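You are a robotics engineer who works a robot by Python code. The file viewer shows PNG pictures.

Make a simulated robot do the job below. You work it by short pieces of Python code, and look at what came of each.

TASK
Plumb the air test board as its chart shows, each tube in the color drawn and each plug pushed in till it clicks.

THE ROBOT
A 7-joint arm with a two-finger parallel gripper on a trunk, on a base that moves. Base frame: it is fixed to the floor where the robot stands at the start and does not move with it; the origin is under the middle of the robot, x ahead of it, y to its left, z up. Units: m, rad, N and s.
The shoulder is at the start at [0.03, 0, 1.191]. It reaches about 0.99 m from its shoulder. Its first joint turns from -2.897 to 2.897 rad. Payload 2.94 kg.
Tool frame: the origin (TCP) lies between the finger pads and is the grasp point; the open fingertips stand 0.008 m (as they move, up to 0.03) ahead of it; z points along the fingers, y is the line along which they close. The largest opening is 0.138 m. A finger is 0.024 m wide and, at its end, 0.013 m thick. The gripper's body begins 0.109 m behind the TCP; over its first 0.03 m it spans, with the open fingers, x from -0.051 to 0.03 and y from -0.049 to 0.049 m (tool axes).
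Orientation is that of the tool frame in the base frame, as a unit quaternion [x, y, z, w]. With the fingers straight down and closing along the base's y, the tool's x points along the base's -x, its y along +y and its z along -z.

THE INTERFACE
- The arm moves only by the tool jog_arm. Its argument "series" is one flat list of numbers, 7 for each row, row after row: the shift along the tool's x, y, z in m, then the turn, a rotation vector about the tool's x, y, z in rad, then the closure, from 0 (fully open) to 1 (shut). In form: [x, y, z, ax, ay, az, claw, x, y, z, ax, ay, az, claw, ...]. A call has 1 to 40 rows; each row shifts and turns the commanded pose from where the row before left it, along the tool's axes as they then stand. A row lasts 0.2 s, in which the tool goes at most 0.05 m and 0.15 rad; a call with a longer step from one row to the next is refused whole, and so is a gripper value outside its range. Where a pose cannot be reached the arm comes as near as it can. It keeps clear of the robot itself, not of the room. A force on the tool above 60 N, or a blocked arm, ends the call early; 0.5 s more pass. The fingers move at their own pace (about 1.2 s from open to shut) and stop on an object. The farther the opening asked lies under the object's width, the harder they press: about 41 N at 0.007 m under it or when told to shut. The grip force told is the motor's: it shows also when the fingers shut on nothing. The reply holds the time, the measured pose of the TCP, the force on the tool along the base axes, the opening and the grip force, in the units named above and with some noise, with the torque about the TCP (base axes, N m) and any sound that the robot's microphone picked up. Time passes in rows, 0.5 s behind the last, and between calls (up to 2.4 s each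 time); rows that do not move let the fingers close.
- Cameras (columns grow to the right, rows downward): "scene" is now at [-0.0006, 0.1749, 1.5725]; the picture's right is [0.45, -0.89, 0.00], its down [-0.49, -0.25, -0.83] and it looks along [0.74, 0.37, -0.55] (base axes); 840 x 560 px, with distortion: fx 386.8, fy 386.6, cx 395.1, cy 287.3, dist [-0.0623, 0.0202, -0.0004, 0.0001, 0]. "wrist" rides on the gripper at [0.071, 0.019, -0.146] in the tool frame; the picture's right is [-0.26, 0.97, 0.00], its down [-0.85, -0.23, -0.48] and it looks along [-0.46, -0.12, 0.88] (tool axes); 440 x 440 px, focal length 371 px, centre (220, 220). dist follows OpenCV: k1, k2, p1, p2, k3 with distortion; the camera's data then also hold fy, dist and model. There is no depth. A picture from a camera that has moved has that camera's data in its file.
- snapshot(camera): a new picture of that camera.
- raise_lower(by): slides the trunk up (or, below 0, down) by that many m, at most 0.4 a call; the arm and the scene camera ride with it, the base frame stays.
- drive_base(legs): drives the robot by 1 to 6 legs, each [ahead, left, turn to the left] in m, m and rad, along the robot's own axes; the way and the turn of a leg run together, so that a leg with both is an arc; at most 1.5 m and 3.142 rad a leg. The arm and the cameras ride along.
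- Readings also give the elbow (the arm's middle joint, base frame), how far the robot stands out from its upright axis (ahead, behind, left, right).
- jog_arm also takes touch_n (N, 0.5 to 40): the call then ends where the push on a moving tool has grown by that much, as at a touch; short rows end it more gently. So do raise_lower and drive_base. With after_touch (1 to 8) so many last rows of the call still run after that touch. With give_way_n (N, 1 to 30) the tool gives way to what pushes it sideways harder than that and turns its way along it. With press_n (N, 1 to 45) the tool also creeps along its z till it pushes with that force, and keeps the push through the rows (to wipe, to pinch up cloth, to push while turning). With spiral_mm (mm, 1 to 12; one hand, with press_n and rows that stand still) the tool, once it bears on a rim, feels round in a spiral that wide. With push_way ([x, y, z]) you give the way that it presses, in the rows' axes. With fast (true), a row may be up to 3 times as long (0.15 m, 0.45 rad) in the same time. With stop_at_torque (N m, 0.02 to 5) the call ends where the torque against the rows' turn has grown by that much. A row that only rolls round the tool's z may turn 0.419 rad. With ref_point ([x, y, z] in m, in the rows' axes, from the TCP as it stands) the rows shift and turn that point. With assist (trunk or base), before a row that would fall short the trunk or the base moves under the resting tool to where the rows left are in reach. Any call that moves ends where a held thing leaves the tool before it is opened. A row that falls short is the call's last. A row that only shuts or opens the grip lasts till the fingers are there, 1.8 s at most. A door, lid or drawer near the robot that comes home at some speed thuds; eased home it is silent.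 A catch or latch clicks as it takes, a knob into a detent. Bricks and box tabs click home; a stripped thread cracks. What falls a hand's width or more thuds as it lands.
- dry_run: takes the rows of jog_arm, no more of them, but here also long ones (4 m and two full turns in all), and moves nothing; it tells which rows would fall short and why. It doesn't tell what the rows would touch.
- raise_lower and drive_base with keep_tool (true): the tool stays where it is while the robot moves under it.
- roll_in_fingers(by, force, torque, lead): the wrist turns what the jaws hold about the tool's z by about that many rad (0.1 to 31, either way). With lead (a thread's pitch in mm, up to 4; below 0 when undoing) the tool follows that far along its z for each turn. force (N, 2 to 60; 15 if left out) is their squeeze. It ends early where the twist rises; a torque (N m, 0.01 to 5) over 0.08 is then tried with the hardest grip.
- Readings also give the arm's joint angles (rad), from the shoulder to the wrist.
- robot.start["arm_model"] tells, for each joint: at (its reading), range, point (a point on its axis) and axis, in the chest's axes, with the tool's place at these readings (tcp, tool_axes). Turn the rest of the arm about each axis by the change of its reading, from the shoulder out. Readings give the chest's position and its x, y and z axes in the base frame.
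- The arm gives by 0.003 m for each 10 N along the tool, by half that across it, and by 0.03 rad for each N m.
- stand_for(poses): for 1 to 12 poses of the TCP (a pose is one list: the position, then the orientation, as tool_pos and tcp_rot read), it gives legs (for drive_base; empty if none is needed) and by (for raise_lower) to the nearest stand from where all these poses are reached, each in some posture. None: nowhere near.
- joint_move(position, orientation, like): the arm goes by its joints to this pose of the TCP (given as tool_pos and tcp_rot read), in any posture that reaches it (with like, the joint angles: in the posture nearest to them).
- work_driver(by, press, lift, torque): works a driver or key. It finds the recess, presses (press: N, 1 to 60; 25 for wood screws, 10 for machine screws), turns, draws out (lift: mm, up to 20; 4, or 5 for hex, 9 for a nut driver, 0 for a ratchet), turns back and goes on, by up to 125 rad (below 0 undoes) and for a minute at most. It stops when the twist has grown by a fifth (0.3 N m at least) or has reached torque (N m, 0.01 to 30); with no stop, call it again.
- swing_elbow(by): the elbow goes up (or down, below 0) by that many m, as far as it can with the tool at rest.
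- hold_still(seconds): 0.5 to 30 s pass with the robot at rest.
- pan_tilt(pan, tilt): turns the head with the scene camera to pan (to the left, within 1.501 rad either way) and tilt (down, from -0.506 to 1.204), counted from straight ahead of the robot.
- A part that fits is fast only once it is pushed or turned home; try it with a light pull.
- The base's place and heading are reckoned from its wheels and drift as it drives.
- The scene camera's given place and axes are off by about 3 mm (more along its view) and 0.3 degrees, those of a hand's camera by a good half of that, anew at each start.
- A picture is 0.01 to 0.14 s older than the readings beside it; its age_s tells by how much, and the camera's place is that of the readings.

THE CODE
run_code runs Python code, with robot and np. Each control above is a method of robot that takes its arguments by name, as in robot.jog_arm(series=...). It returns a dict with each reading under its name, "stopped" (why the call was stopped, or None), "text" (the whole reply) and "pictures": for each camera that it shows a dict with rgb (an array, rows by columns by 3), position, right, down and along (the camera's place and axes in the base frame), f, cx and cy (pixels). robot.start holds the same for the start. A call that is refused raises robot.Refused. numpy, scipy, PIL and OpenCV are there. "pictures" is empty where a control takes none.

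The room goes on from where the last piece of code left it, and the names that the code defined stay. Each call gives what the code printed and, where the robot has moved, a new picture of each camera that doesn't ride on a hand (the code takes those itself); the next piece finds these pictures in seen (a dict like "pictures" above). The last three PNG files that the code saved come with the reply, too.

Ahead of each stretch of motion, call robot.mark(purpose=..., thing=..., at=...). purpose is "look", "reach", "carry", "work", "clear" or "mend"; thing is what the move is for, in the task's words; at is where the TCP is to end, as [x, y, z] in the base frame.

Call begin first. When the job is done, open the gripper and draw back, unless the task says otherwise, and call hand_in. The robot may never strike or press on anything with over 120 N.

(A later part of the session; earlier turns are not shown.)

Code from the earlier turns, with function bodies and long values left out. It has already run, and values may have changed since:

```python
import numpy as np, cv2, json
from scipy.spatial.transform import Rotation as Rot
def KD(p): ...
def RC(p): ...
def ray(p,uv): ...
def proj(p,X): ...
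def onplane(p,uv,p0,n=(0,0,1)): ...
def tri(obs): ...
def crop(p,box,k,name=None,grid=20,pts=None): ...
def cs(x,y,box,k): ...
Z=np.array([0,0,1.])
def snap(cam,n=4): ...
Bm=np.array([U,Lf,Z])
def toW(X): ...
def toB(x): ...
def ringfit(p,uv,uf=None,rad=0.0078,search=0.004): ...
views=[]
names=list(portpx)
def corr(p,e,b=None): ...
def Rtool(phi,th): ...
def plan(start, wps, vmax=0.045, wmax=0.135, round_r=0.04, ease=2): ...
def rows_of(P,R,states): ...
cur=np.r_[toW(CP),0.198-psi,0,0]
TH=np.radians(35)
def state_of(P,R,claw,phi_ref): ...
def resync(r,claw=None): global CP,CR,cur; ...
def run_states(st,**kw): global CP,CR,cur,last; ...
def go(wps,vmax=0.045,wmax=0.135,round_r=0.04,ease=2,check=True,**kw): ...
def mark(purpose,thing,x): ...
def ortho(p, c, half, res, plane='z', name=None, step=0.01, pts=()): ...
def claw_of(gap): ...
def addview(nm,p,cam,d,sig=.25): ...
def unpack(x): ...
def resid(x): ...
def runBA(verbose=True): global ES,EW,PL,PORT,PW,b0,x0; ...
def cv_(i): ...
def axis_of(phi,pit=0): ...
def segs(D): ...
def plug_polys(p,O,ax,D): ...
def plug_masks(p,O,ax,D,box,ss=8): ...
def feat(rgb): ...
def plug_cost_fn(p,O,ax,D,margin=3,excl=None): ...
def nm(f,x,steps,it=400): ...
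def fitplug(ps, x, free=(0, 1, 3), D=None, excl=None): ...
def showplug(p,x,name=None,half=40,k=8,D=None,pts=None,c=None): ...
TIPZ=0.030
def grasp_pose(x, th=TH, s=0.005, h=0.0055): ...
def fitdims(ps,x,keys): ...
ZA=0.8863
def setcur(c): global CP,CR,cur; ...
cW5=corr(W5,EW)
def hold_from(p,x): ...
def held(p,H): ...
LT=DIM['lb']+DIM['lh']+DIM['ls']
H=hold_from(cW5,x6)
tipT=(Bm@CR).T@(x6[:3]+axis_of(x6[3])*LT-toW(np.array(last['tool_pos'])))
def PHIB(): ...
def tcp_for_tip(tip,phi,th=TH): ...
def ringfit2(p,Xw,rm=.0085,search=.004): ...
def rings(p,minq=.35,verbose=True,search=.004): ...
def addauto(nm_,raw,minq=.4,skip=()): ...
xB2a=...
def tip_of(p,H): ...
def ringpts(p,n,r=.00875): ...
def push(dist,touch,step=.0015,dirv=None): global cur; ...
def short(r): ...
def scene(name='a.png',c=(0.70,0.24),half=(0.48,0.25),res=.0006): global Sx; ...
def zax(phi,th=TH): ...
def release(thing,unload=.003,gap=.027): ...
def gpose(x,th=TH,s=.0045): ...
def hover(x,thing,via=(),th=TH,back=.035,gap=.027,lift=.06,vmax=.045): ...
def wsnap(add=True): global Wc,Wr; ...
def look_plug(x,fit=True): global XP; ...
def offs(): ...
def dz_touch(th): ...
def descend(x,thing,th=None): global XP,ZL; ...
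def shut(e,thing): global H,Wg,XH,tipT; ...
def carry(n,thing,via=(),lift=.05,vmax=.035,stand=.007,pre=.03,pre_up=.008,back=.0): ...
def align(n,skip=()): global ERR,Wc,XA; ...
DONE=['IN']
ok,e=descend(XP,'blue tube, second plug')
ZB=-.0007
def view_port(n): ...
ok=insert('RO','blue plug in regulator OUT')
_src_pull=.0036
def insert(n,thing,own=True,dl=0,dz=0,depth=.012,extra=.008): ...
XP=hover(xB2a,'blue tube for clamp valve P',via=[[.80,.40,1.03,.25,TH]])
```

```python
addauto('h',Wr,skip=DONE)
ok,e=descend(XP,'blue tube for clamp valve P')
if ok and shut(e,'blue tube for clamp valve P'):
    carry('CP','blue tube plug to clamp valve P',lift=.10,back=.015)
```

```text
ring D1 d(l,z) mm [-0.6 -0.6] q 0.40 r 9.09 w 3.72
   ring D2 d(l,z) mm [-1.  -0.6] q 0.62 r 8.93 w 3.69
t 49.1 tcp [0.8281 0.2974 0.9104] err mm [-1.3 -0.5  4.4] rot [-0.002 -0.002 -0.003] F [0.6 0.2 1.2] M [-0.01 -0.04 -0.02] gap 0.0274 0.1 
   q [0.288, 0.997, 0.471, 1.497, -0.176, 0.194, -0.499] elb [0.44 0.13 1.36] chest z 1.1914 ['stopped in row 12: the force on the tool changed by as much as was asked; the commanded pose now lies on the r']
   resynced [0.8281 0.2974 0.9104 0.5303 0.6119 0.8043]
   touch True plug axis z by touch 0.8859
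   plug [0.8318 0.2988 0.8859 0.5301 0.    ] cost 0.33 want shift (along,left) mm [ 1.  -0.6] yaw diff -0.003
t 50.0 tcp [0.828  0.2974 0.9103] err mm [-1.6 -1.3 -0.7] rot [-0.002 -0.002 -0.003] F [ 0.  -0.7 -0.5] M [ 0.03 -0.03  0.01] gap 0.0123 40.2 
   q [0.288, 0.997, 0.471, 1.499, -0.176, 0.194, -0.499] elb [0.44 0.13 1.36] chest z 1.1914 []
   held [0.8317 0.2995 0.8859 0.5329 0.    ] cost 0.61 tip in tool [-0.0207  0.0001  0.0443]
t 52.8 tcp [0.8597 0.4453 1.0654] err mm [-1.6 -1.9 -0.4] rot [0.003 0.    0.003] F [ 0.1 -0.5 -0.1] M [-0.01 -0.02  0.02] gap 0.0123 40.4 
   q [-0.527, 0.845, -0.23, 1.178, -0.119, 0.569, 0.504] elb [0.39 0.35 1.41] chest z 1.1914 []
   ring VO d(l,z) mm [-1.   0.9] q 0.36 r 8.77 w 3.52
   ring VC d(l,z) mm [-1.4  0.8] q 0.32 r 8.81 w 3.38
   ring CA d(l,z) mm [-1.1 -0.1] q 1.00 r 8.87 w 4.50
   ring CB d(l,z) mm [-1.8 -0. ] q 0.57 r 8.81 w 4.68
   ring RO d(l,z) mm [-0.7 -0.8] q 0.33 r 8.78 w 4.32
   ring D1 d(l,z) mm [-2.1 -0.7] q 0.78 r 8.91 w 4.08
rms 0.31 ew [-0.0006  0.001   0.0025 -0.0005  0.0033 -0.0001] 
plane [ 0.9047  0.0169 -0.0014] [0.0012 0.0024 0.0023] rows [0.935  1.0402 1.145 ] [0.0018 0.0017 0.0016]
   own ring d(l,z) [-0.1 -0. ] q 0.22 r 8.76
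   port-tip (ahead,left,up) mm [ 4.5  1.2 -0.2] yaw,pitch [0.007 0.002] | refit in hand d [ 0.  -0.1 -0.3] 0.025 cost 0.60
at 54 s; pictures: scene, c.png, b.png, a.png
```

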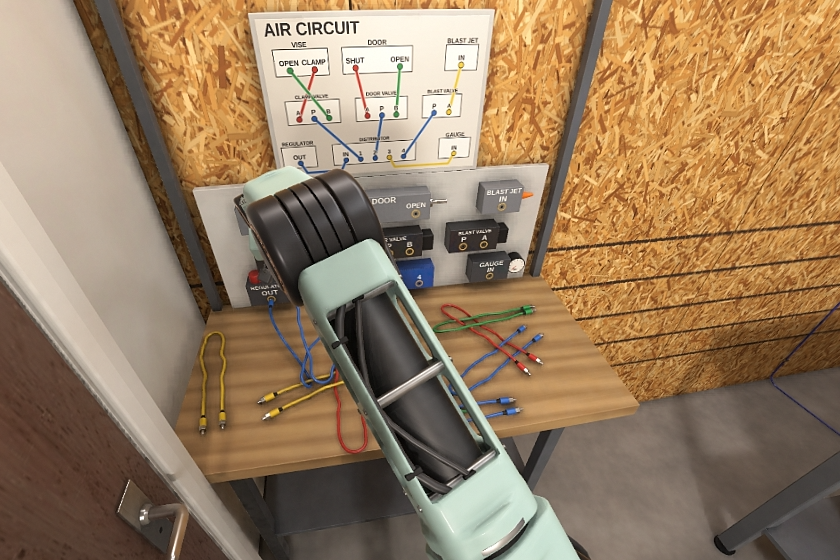

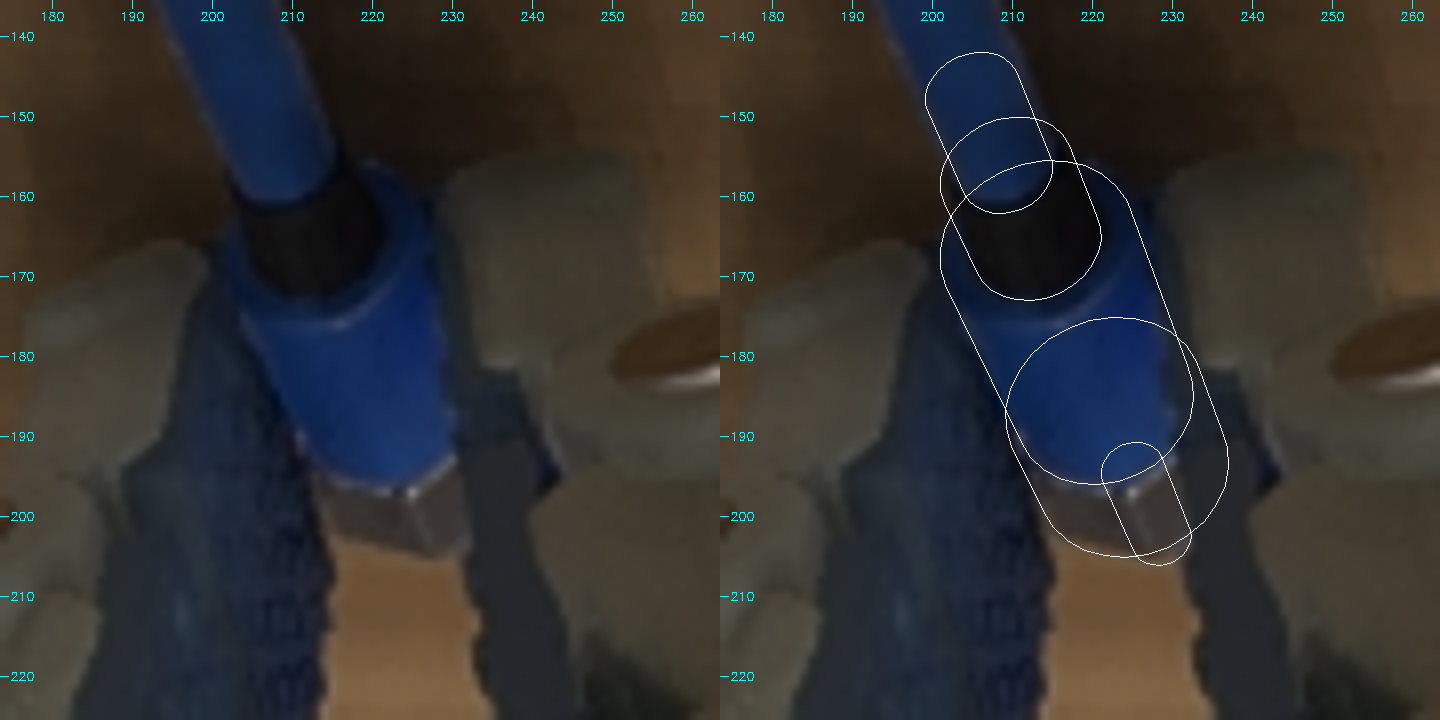

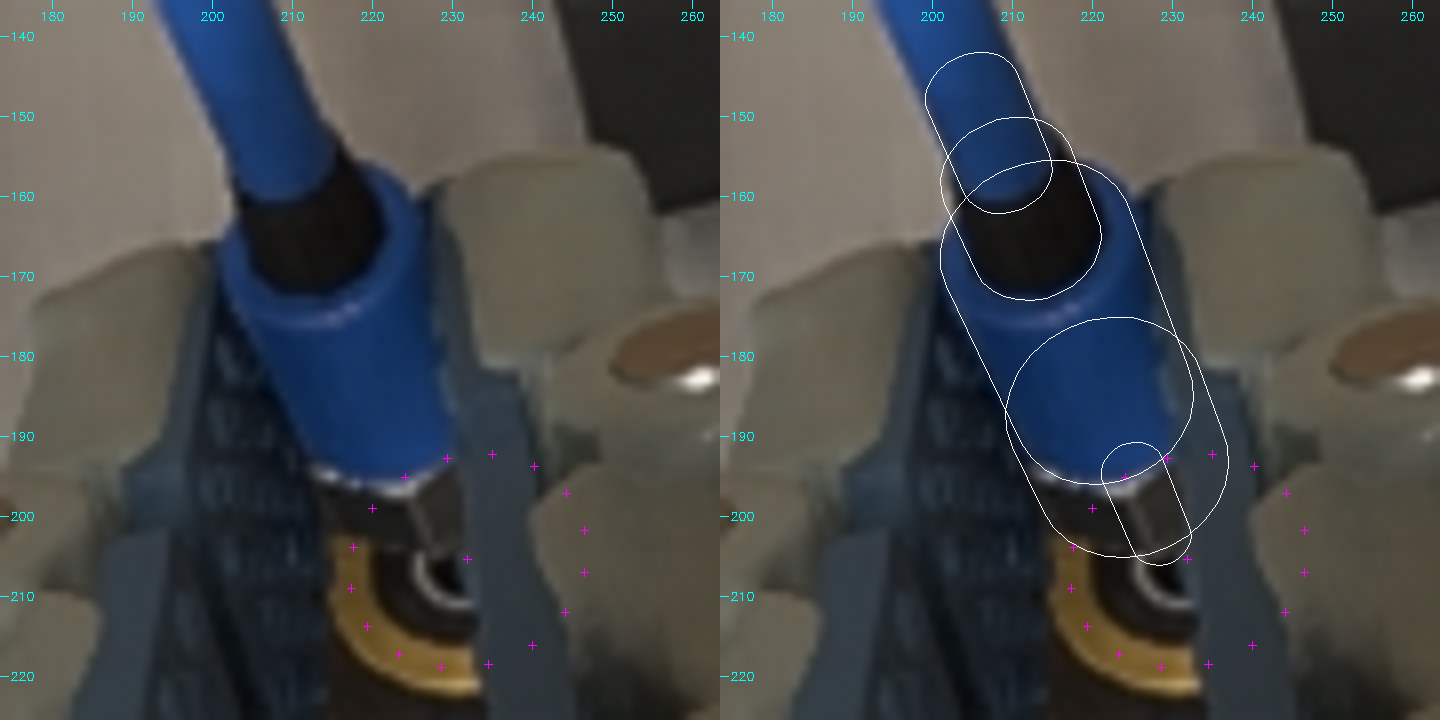

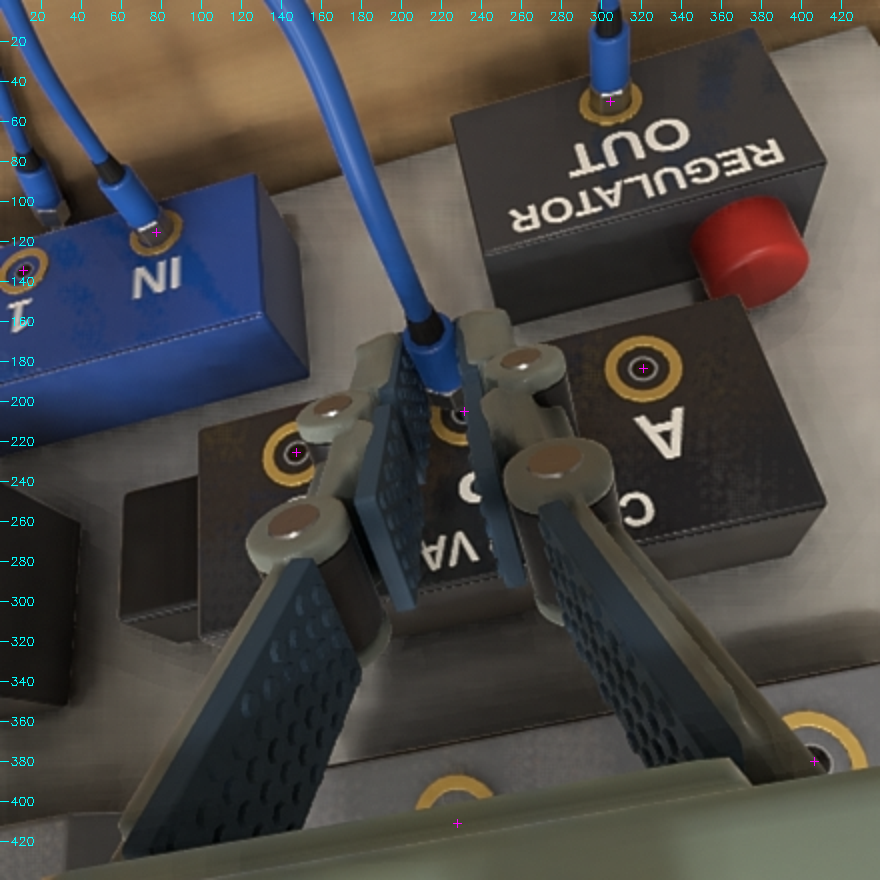

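```python
print('camera above plug: first',cW5['position'][2]-ZA,'now',Wg['position'][2]-XH[2], 'cam-tcp z', [round(v['p']['position'][2],4) for v in views[-3:]])
DZC=cW5['position'][2]-ZA
k=DZC/(Wg['position'][2]-XH[2]);H['O']=H['O']*k
tip,XA=tip_of(Wc,H);nb=axis_of(PHIB());e=PW['CP']-tip;ERR=np.array([e@nb,e@np.cross(Z,nb),e[2]]);print(k,ERR)
ok=insert('CP','blue plug in clamp valve P');print(ok)
scene()
```

```text
camera above plug: first 0.10428727841860608 now 0.10491527872947892 cam-tcp z [np.float64(1.0189), np.float64(1.0183), np.float64(1.146)]
0.9940142149124712 [ 0.0053  0.0011 -0.0008]
   correcting (left,up) mm [ 1.  -1.6]
t 56.0 tcp [0.8716 0.4457 1.0648] err mm [-1.1 -2.3  0.5] rot [0.003 0.    0.003] F [-0.8  0.5  0.6] M [ 0.05 -0.    0.03] gap 0.0123 41.1 
   q [-0.51, 0.878, -0.22, 1.121, -0.113, 0.592, 0.492] elb [0.39 0.35 1.4 ] chest z 1.1914 []
   depth mm 6.5
t 58.4 tcp [0.8794 0.4455 1.0654] err mm [-7.3 -2.2  1.1] rot [-0.001  0.011 -0.001] F [-9.5  0.1 -0.9] M [-0.01  0.23  0.  ] gap 0.0123 41.1 
   q [-0.494, 0.92, -0.211, 1.038, -0.106, 0.642, 0.482] elb [0.4  0.35 1.38] chest z 1.1911 ['heard: snap']
   depth mm 14.3
t 59.3 tcp [0.8805 0.4445 1.0649] err mm [ 3.1 -3.4  0.6] rot [ 0.001 -0.011  0.003] F [ 7.1  0.3 -2.3] M [-0.02 -0.14  0.01] gap 0.0123 40.5 
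   q [-0.506, 0.897, -0.222, 1.089, -0.115, 0.593, 0.494] elb [0.4  0.35 1.39] chest z 1.1907 ['mean force: [7.07, 2.23, -1.69]']
   pull 7.4 N, came back -1.1 mm
True
at 59 s; pictures: scene, b.png, a.png
```

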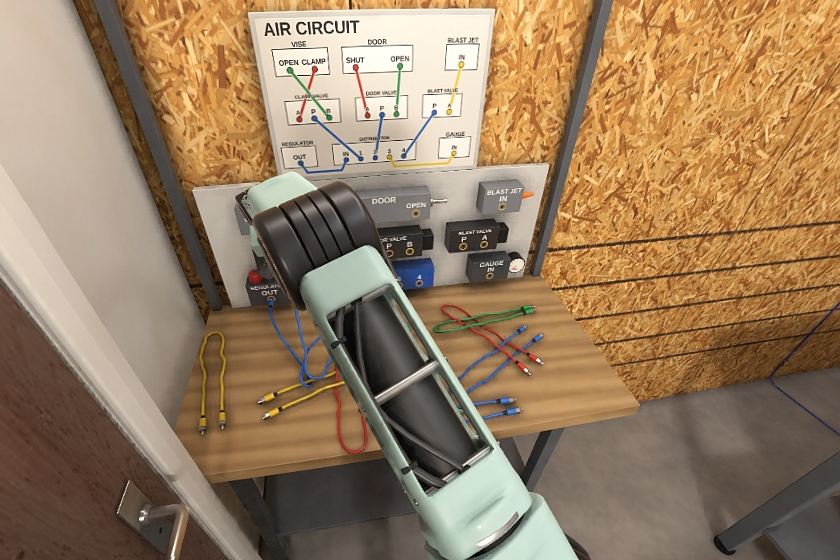

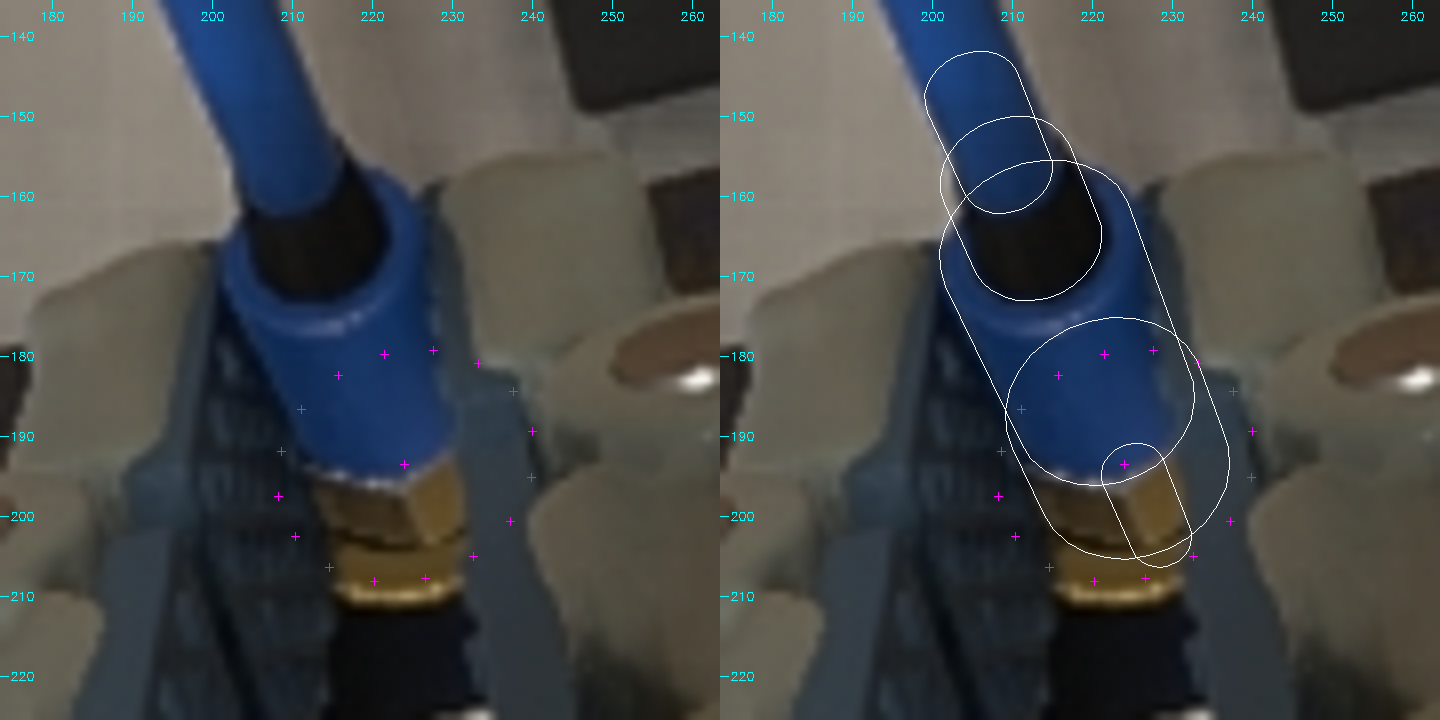

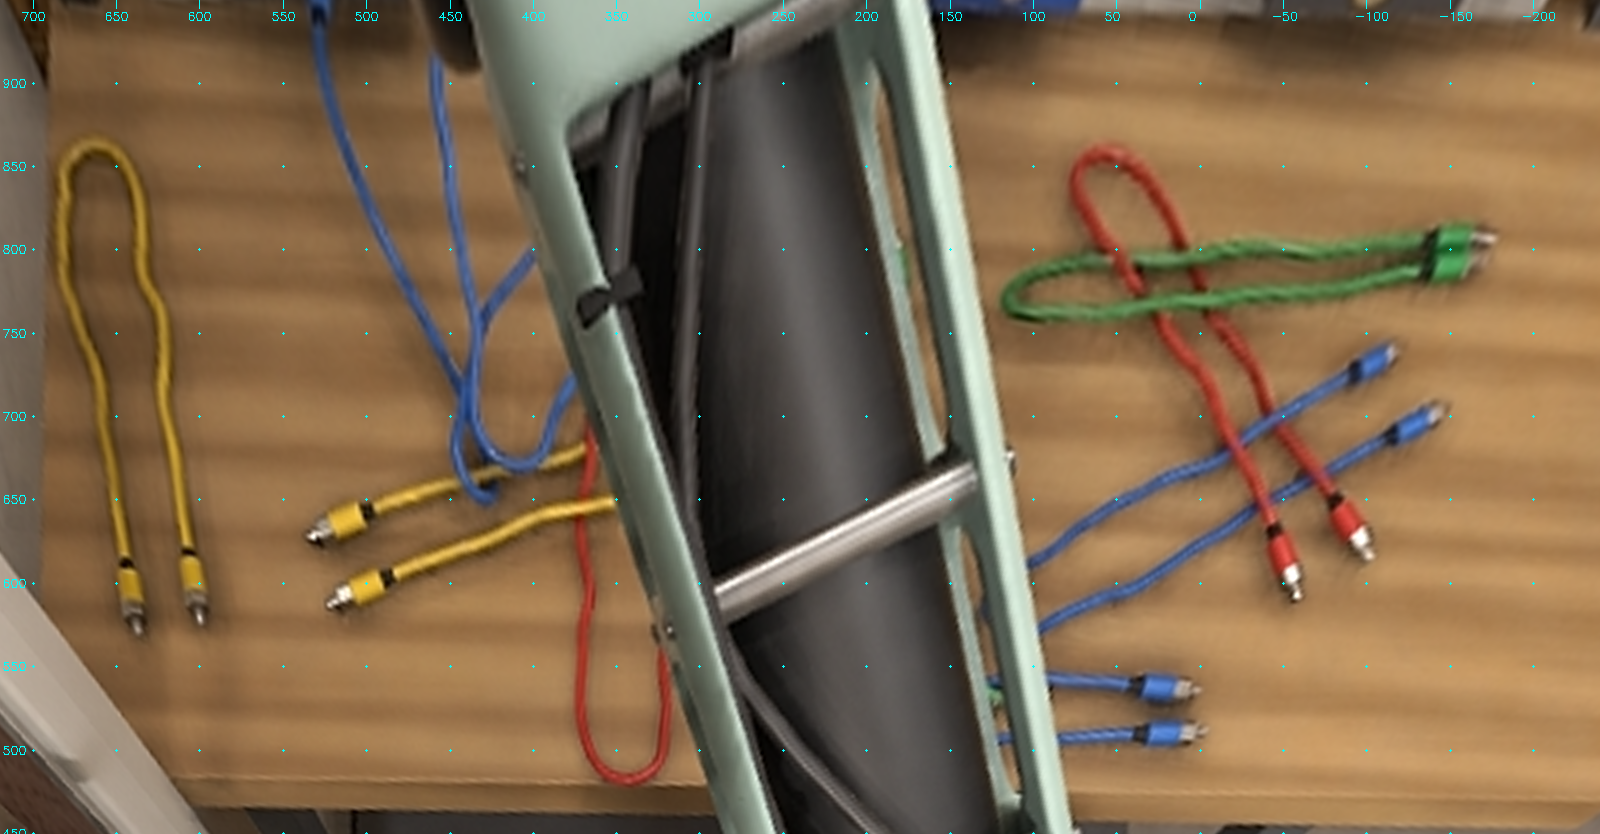

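```python
p=wsnap();crop(p,(0,0,440,440),2,'a.png')
ortho(p,[.85,.33,ZA],(.11,.10),.00025,name='b.png')
x,c=fitplug([p],[.885,.285,ZA,-.3,0]);print(x,c)
```

```text
code13:38: RuntimeWarning: Mean of empty slice.
  return np.log1p(e/.06**2).mean()
numpy/_core/_methods.py:144: RuntimeWarning: invalid value encountered in scalar divide
  ret = ret.dtype.type(ret / rcount)
[ 0.885   0.285   0.8863 -0.3     0.    ] nan
at 59 s; pictures: a.png, b.png
```

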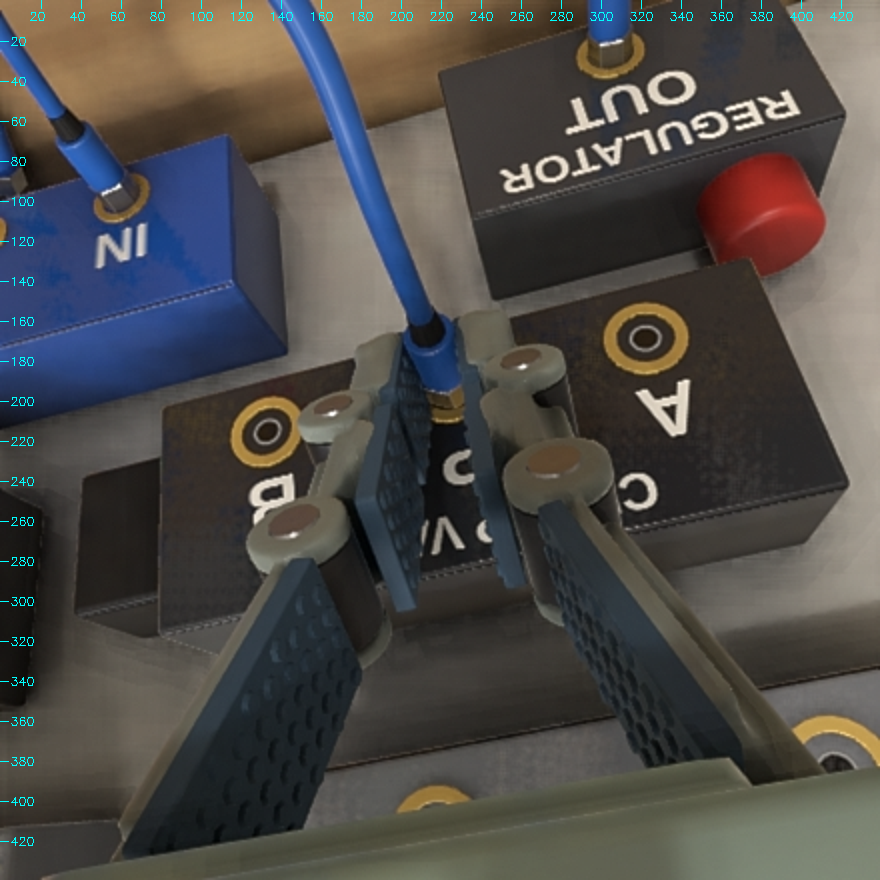

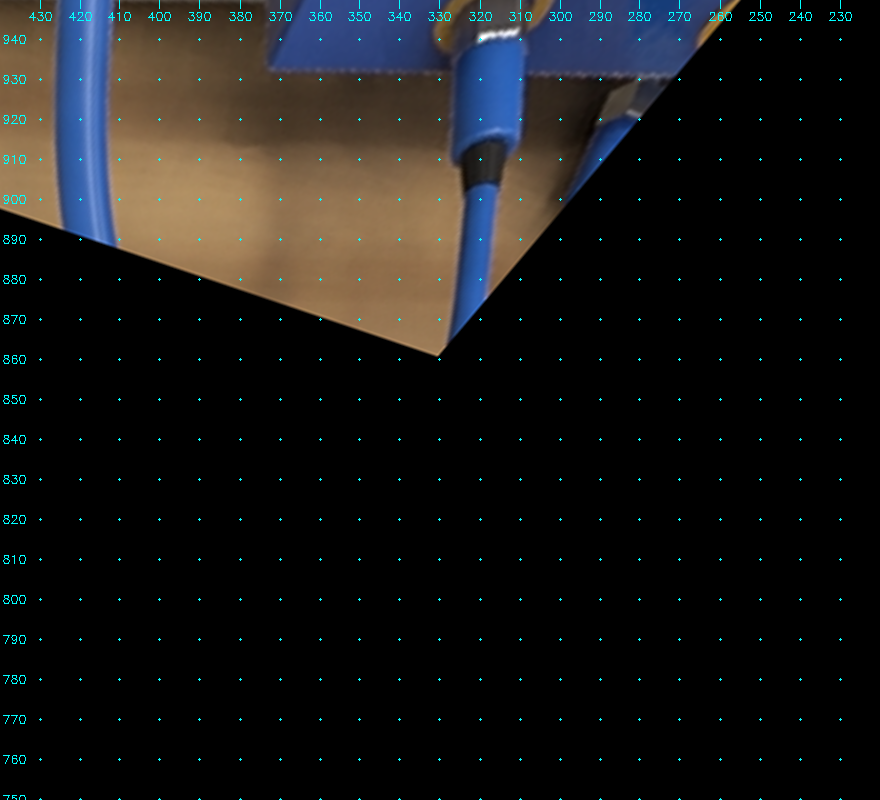

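```python
release('blue plug in clamp valve P',unload=.003)
TH2=np.radians(43)
xg=np.array([.899,.292,ZA,-.12,0])
G=gpose(xg,TH2);h=G-zax(-.12,TH2)*.06
mark('reach','blue tube, second plug',G)
a=cur.copy();a[:3]-=zax(a[3])*.05
go([a,np.r_[h+[-.02,0,.09],-.1,TH2,claw_of(.025)],np.r_[h,-.12,TH2,claw_of(.025)]])
p=wsnap();crop(p,(0,0,440,440),2,'a.png')
XP,c=fitplug([p],[.90,.292,ZA,-.5,0]);print(XP,c);showplug(p,XP,'b.png',half=45)
scene('c.png')
```

```text
t 60.0 tcp [0.8789 0.4453 1.064 ] err mm [-1.6 -2.5 -0.3] rot [ 0.002 -0.004  0.003] F [-1.  -0.6 -0.5] M [0. 0. 0.] gap 0.0268 0.1 
   q [-0.501, 0.901, -0.216, 1.079, -0.11, 0.607, 0.489] elb [0.4  0.35 1.39] chest z 1.1918 []
t 62.2 tcp [0.8505 0.2942 0.9538] err mm [-0.8 -3.5  0.6] rot [ 0.006  0.002 -0.002] F [ 0.8 -0.4  0. ] M [-0.04  0.03 -0.03] gap 0.0248 0.1 
   q [-0.466, 0.904, -0.377, 1.58, -0.119, -0.007, 0.562] elb [0.41 0.33 1.39] chest z 1.1918 []
[ 0.9002  0.2916  0.8863 -0.4278  0.    ] 0.4624318707299996
at 62 s; pictures: scene, a.png, b.png, c.png
```

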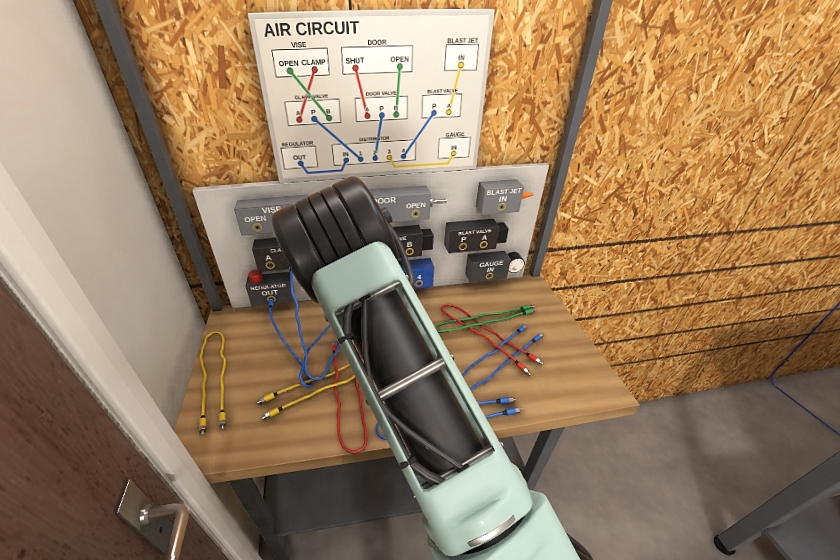

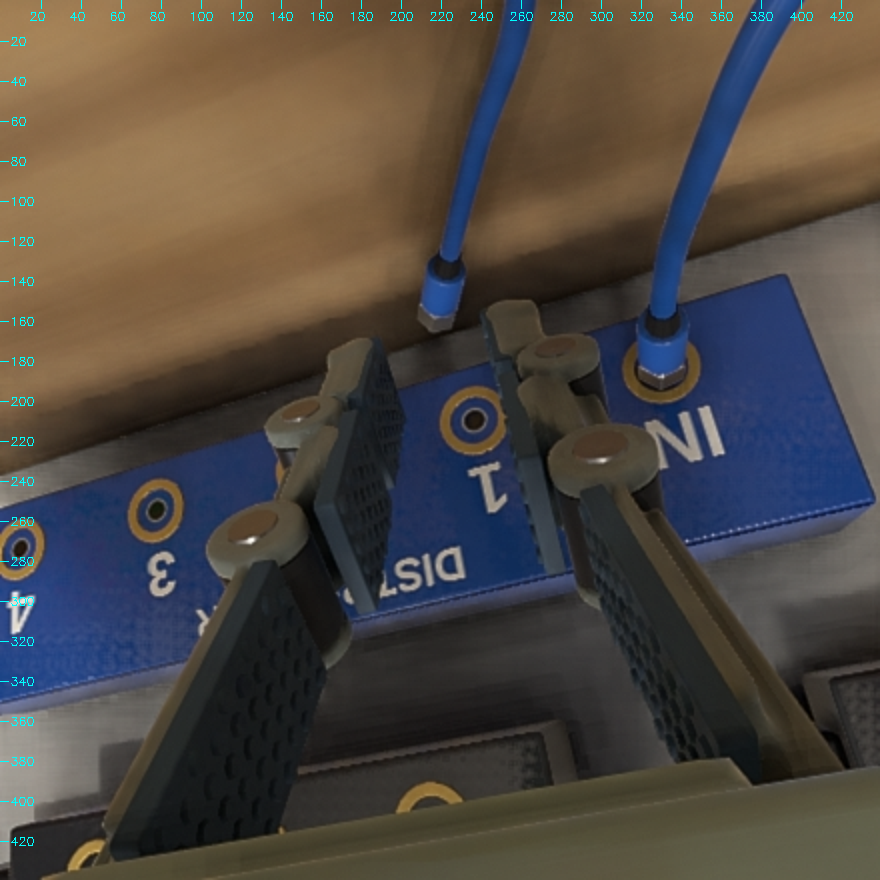

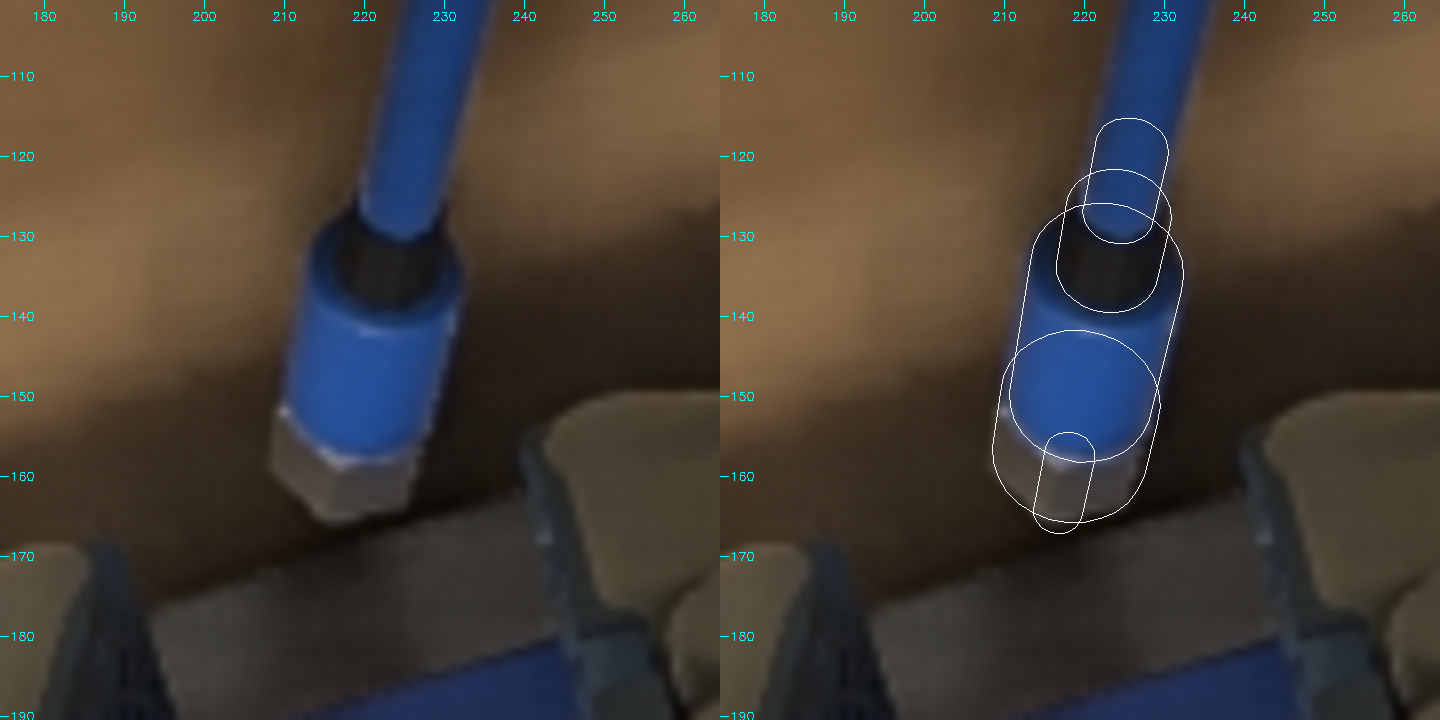

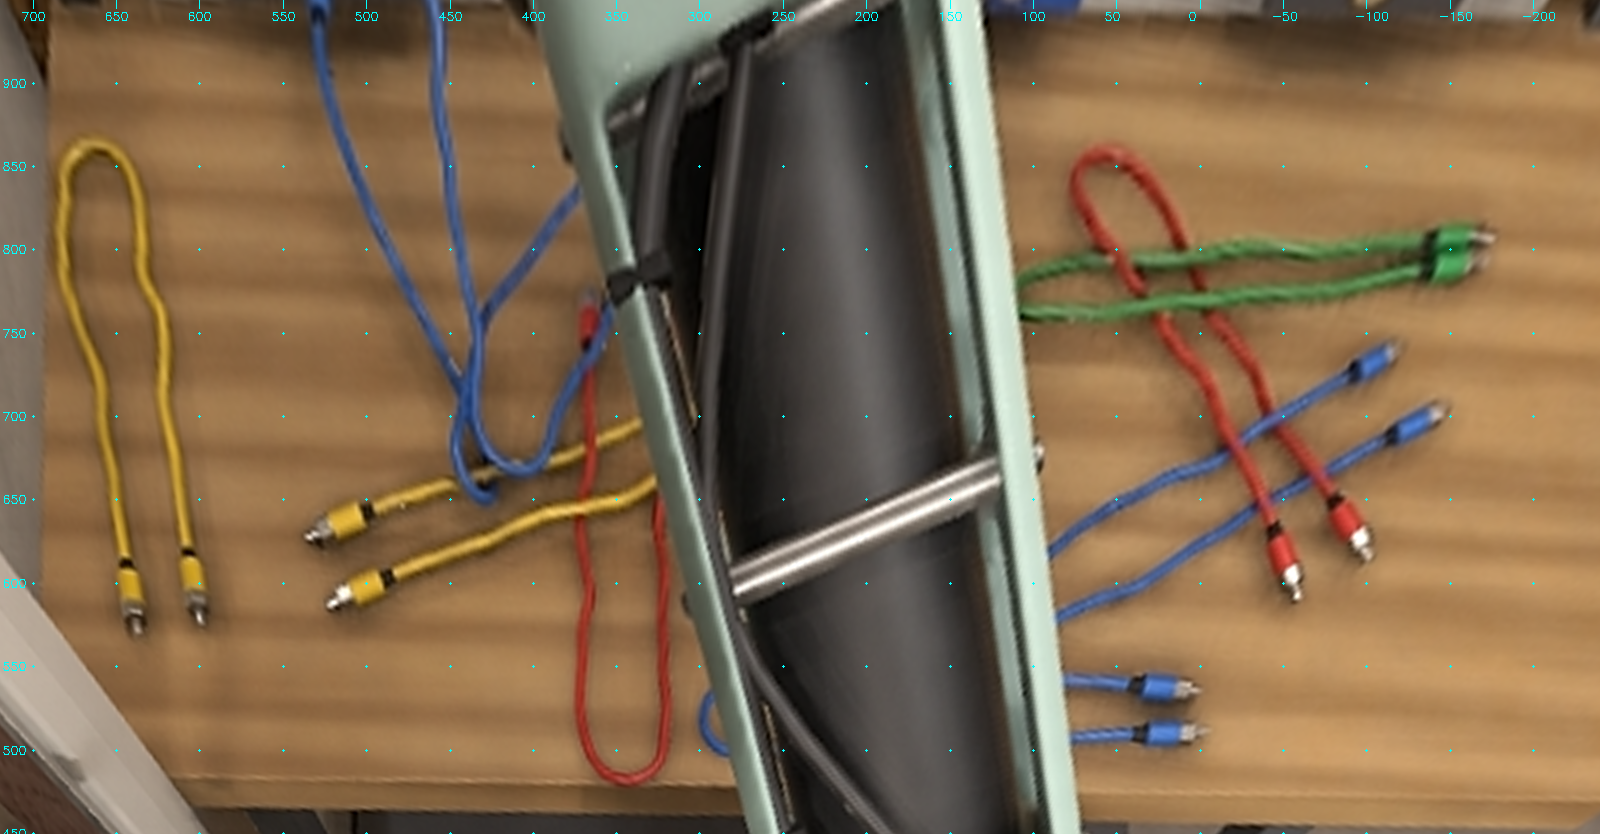

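```python
print('block lower edge',toW(onplane(p,(300,155),PORT['D1'],toB(axis_of(PHIB())))),toW(onplane(p,(100,210),PORT['D3'],toB(axis_of(PHIB())))))
addauto('h',Wr,skip=DONE)
TH2=np.radians(45);ph=-.15
c6=XP[:3]+axis_of(XP[3])*.005
xg=np.r_[c6-axis_of(ph)*.005,ph,0]
off=offs();G=gpose(xg,TH2,s=.004)-off;zz=zax(ph,TH2);c=claw_of(.025)
mark('reach','blue tube, second plug',G)
a=np.r_[G-zz*.006,ph,TH2,c]
st=np.vstack([plan(cur,[np.r_[G-zz*.04,ph,TH2,c],a],vmax=.005,wmax=.03,ease=0),plan(a,[np.r_[G+zz*.001,ph,TH2,c],np.r_[G+zz*.001-Z*.005,ph,TH2,c]],vmax=.0013,ease=0,round_r=.001)])
r=run_states(st,touch_n=2.5)
P=toW(np.array(r['tool_pos']));setcur(np.r_[P-off,ph,TH2,c]);print('left to go',(G-cur[:3])*1e3)
ZL=P[2]-dz_touch(TH2);print(ZL)
p=wsnap();x=XP.copy();x[2]=ZL;XP2,c_=fitplug([p],x);print(XP2,c_)
showplug(p,XP2,'b.png',half=45);crop(p,(0,0,440,440),2,'a.png')
```

```text
block lower edge [0.9068 0.3327 0.9127] [0.9045 0.1978 0.9082]
   ring D1 d(l,z) mm [-1.2 -0.2] q 0.81 r 8.91 w 3.67
   ring D3 d(l,z) mm [-1.6 -0.4] q 1.00 r 8.93 w 3.89
   ring D4 d(l,z) mm [-1.8 -0.4] q 0.74 r 8.91 w 3.93
t 66.5 tcp [0.8911 0.2928 0.9093] err mm [-1.6 -2.2  6.7] rot [ 0.002 -0.002 -0.   ] F [-0.8 -0.1  1.2] M [-0.01 -0.03  0.01] gap 0.0248 0.1 
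   q [-0.464, 1.087, -0.419, 1.395, -0.065, -0.016, 0.6] elb [0.44 0.35 1.33] chest z 1.1918 ['stopped in row 19: the force on the tool changed by as much as was asked; the commanded pose now lies on the r']
   resynced [ 0.8911  0.2928  0.9093 -0.1503  0.7867  0.8188]
left to go [ 0.119  -1.1834 -0.4015]
0.8865589937550473
[ 0.8999  0.2927  0.8866 -0.4239  0.    ] 0.3627528323906292
at 66 s; pictures: scene, b.png, a.png
```

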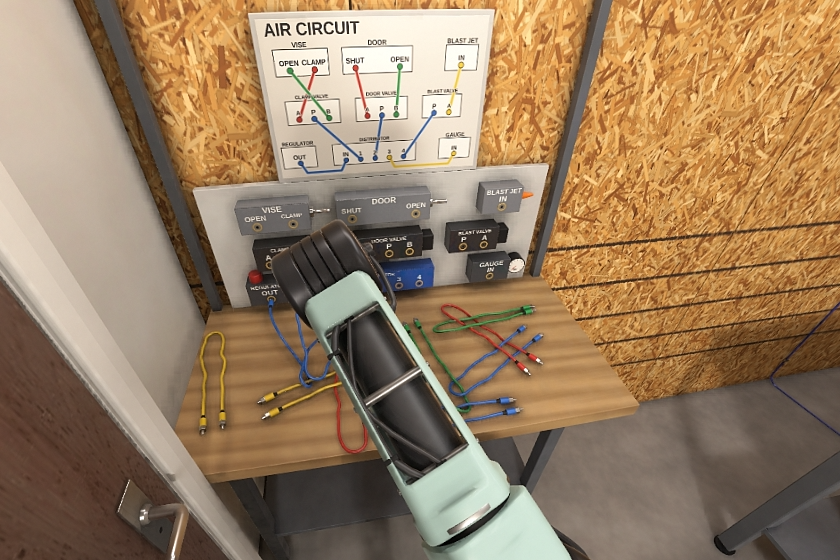

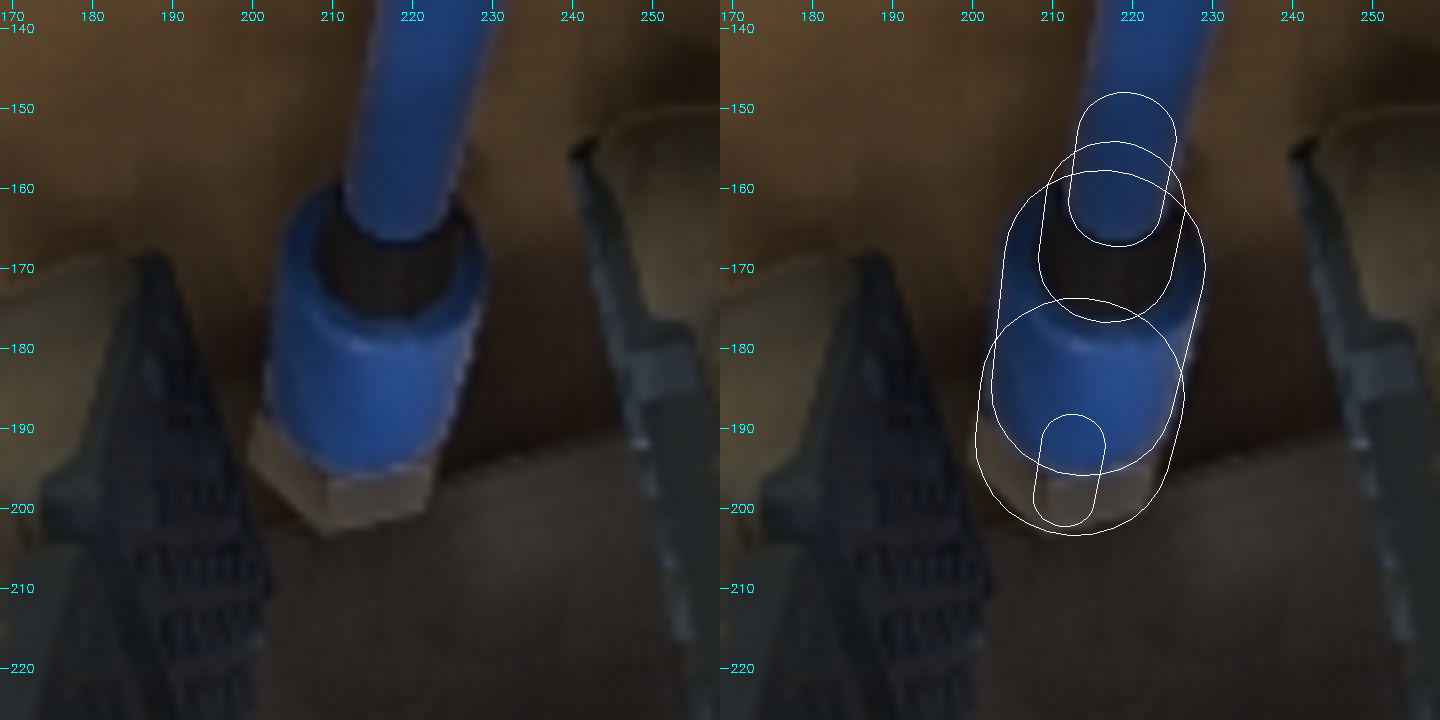

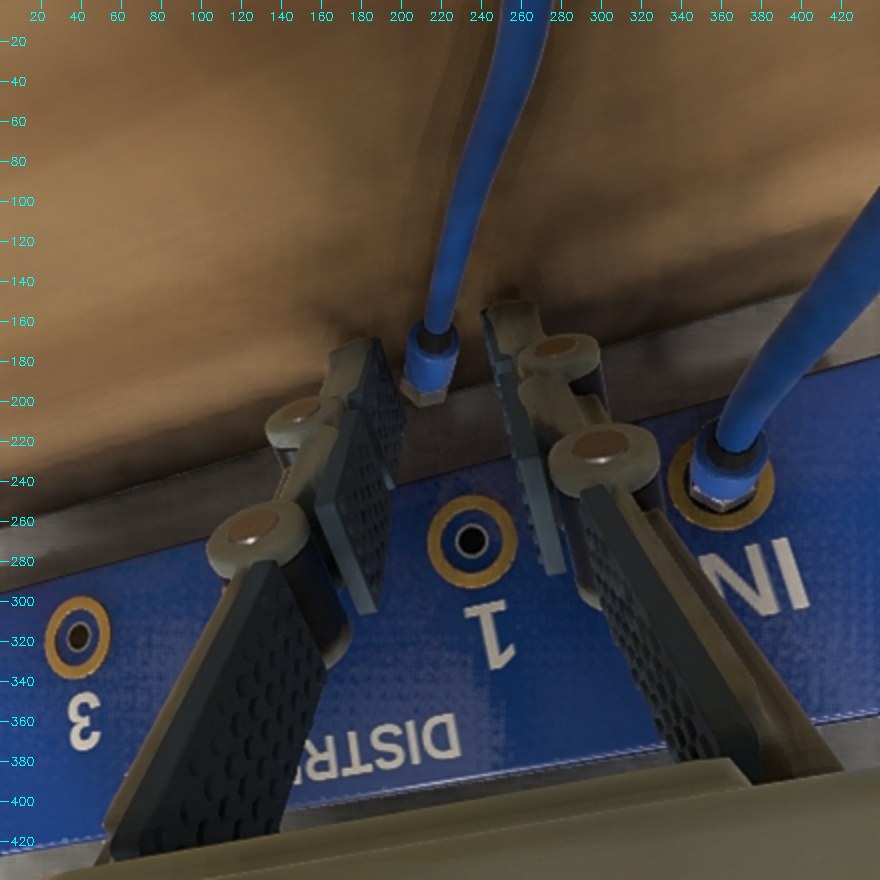

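```python
XP=XP2.copy()
if shut(np.zeros(2),'blue tube, second plug'):
    xf,c=fitplug([Wg],XH,free=(0,1,3));print('free yaw',xf,c)
    a=cur.copy();a[:3]+=[-.055,.003,.003];b=a.copy();b[:3]+=[-.004,0,.04];b[3]=PHIB()
    carry('D1','blue tube plug to distributor 1',via=[a[:5],b[:5]],lift=0,pre=.008,pre_up=0,vmax=.02)
```

```text
t 67.5 tcp [0.891  0.2928 0.9093] err mm [-0.9 -3.5  0.3] rot [ 0.002 -0.002 -0.   ] F [ 0.5 -0.3  0. ] M [-0.    0.03 -0.05] gap 0.0125 41.2 
   q [-0.466, 1.087, -0.419, 1.395, -0.065, -0.016, 0.6] elb [0.43 0.35 1.33] chest z 1.1918 []
   held [ 0.9006  0.2916  0.8866 -0.15    0.    ] cost 0.57 tip in tool [-0.0178  0.0002  0.05  ]
free yaw [ 0.9006  0.2917  0.8866 -0.1649  0.    ] 0.5630376876088381
t 69.6 tcp [0.8502 0.2901 0.9561] err mm [-1.9 -4.1 -1.5] rot [-0.001  0.004 -0.003] F [-0.4  0.5  0.2] M [0.03 0.   0.02] gap 0.0125 41.3 
   q [-0.372, 0.871, -0.288, 1.627, -0.225, -0.103, 0.511] elb [0.41 0.31 1.4 ] chest z 1.1918 []
   ring DA d(l,z) mm [-1.3 -0.1] q 0.54 r 8.91 w 3.87
   ring DB d(l,z) mm [-1.6 -0.2] q 0.53 r 8.94 w 4.43
   ring D1 d(l,z) mm [-1.4 -0.3] q 0.31 r 8.77 w 3.45
   ring D2 d(l,z) mm [-1.5 -0.4] q 0.65 r 8.87 w 3.76
   ring D3 d(l,z) mm [-1.5 -0.4] q 1.00 r 8.92 w 3.80
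rms 0.31 ew [-0.0004  0.0003  0.0023 -0.0004  0.0029  0.0001] 
plane [ 0.9042  0.0173 -0.0014] [0.001  0.002  0.0021] rows [0.9344 1.0396 1.1445] [0.0016 0.0015 0.0015]
   own ring d(l,z) [-0.1  0. ] q 0.31 r 8.77
   port-tip (ahead,left,up) mm [7.7 0.9 0.7] yaw,pitch [-0.004 -0.005] | refit in hand d [ 0.  -0.2  0.1] -0.006 cost 0.77
at 70 s; pictures: scene, c.png, b.png, a.png
```

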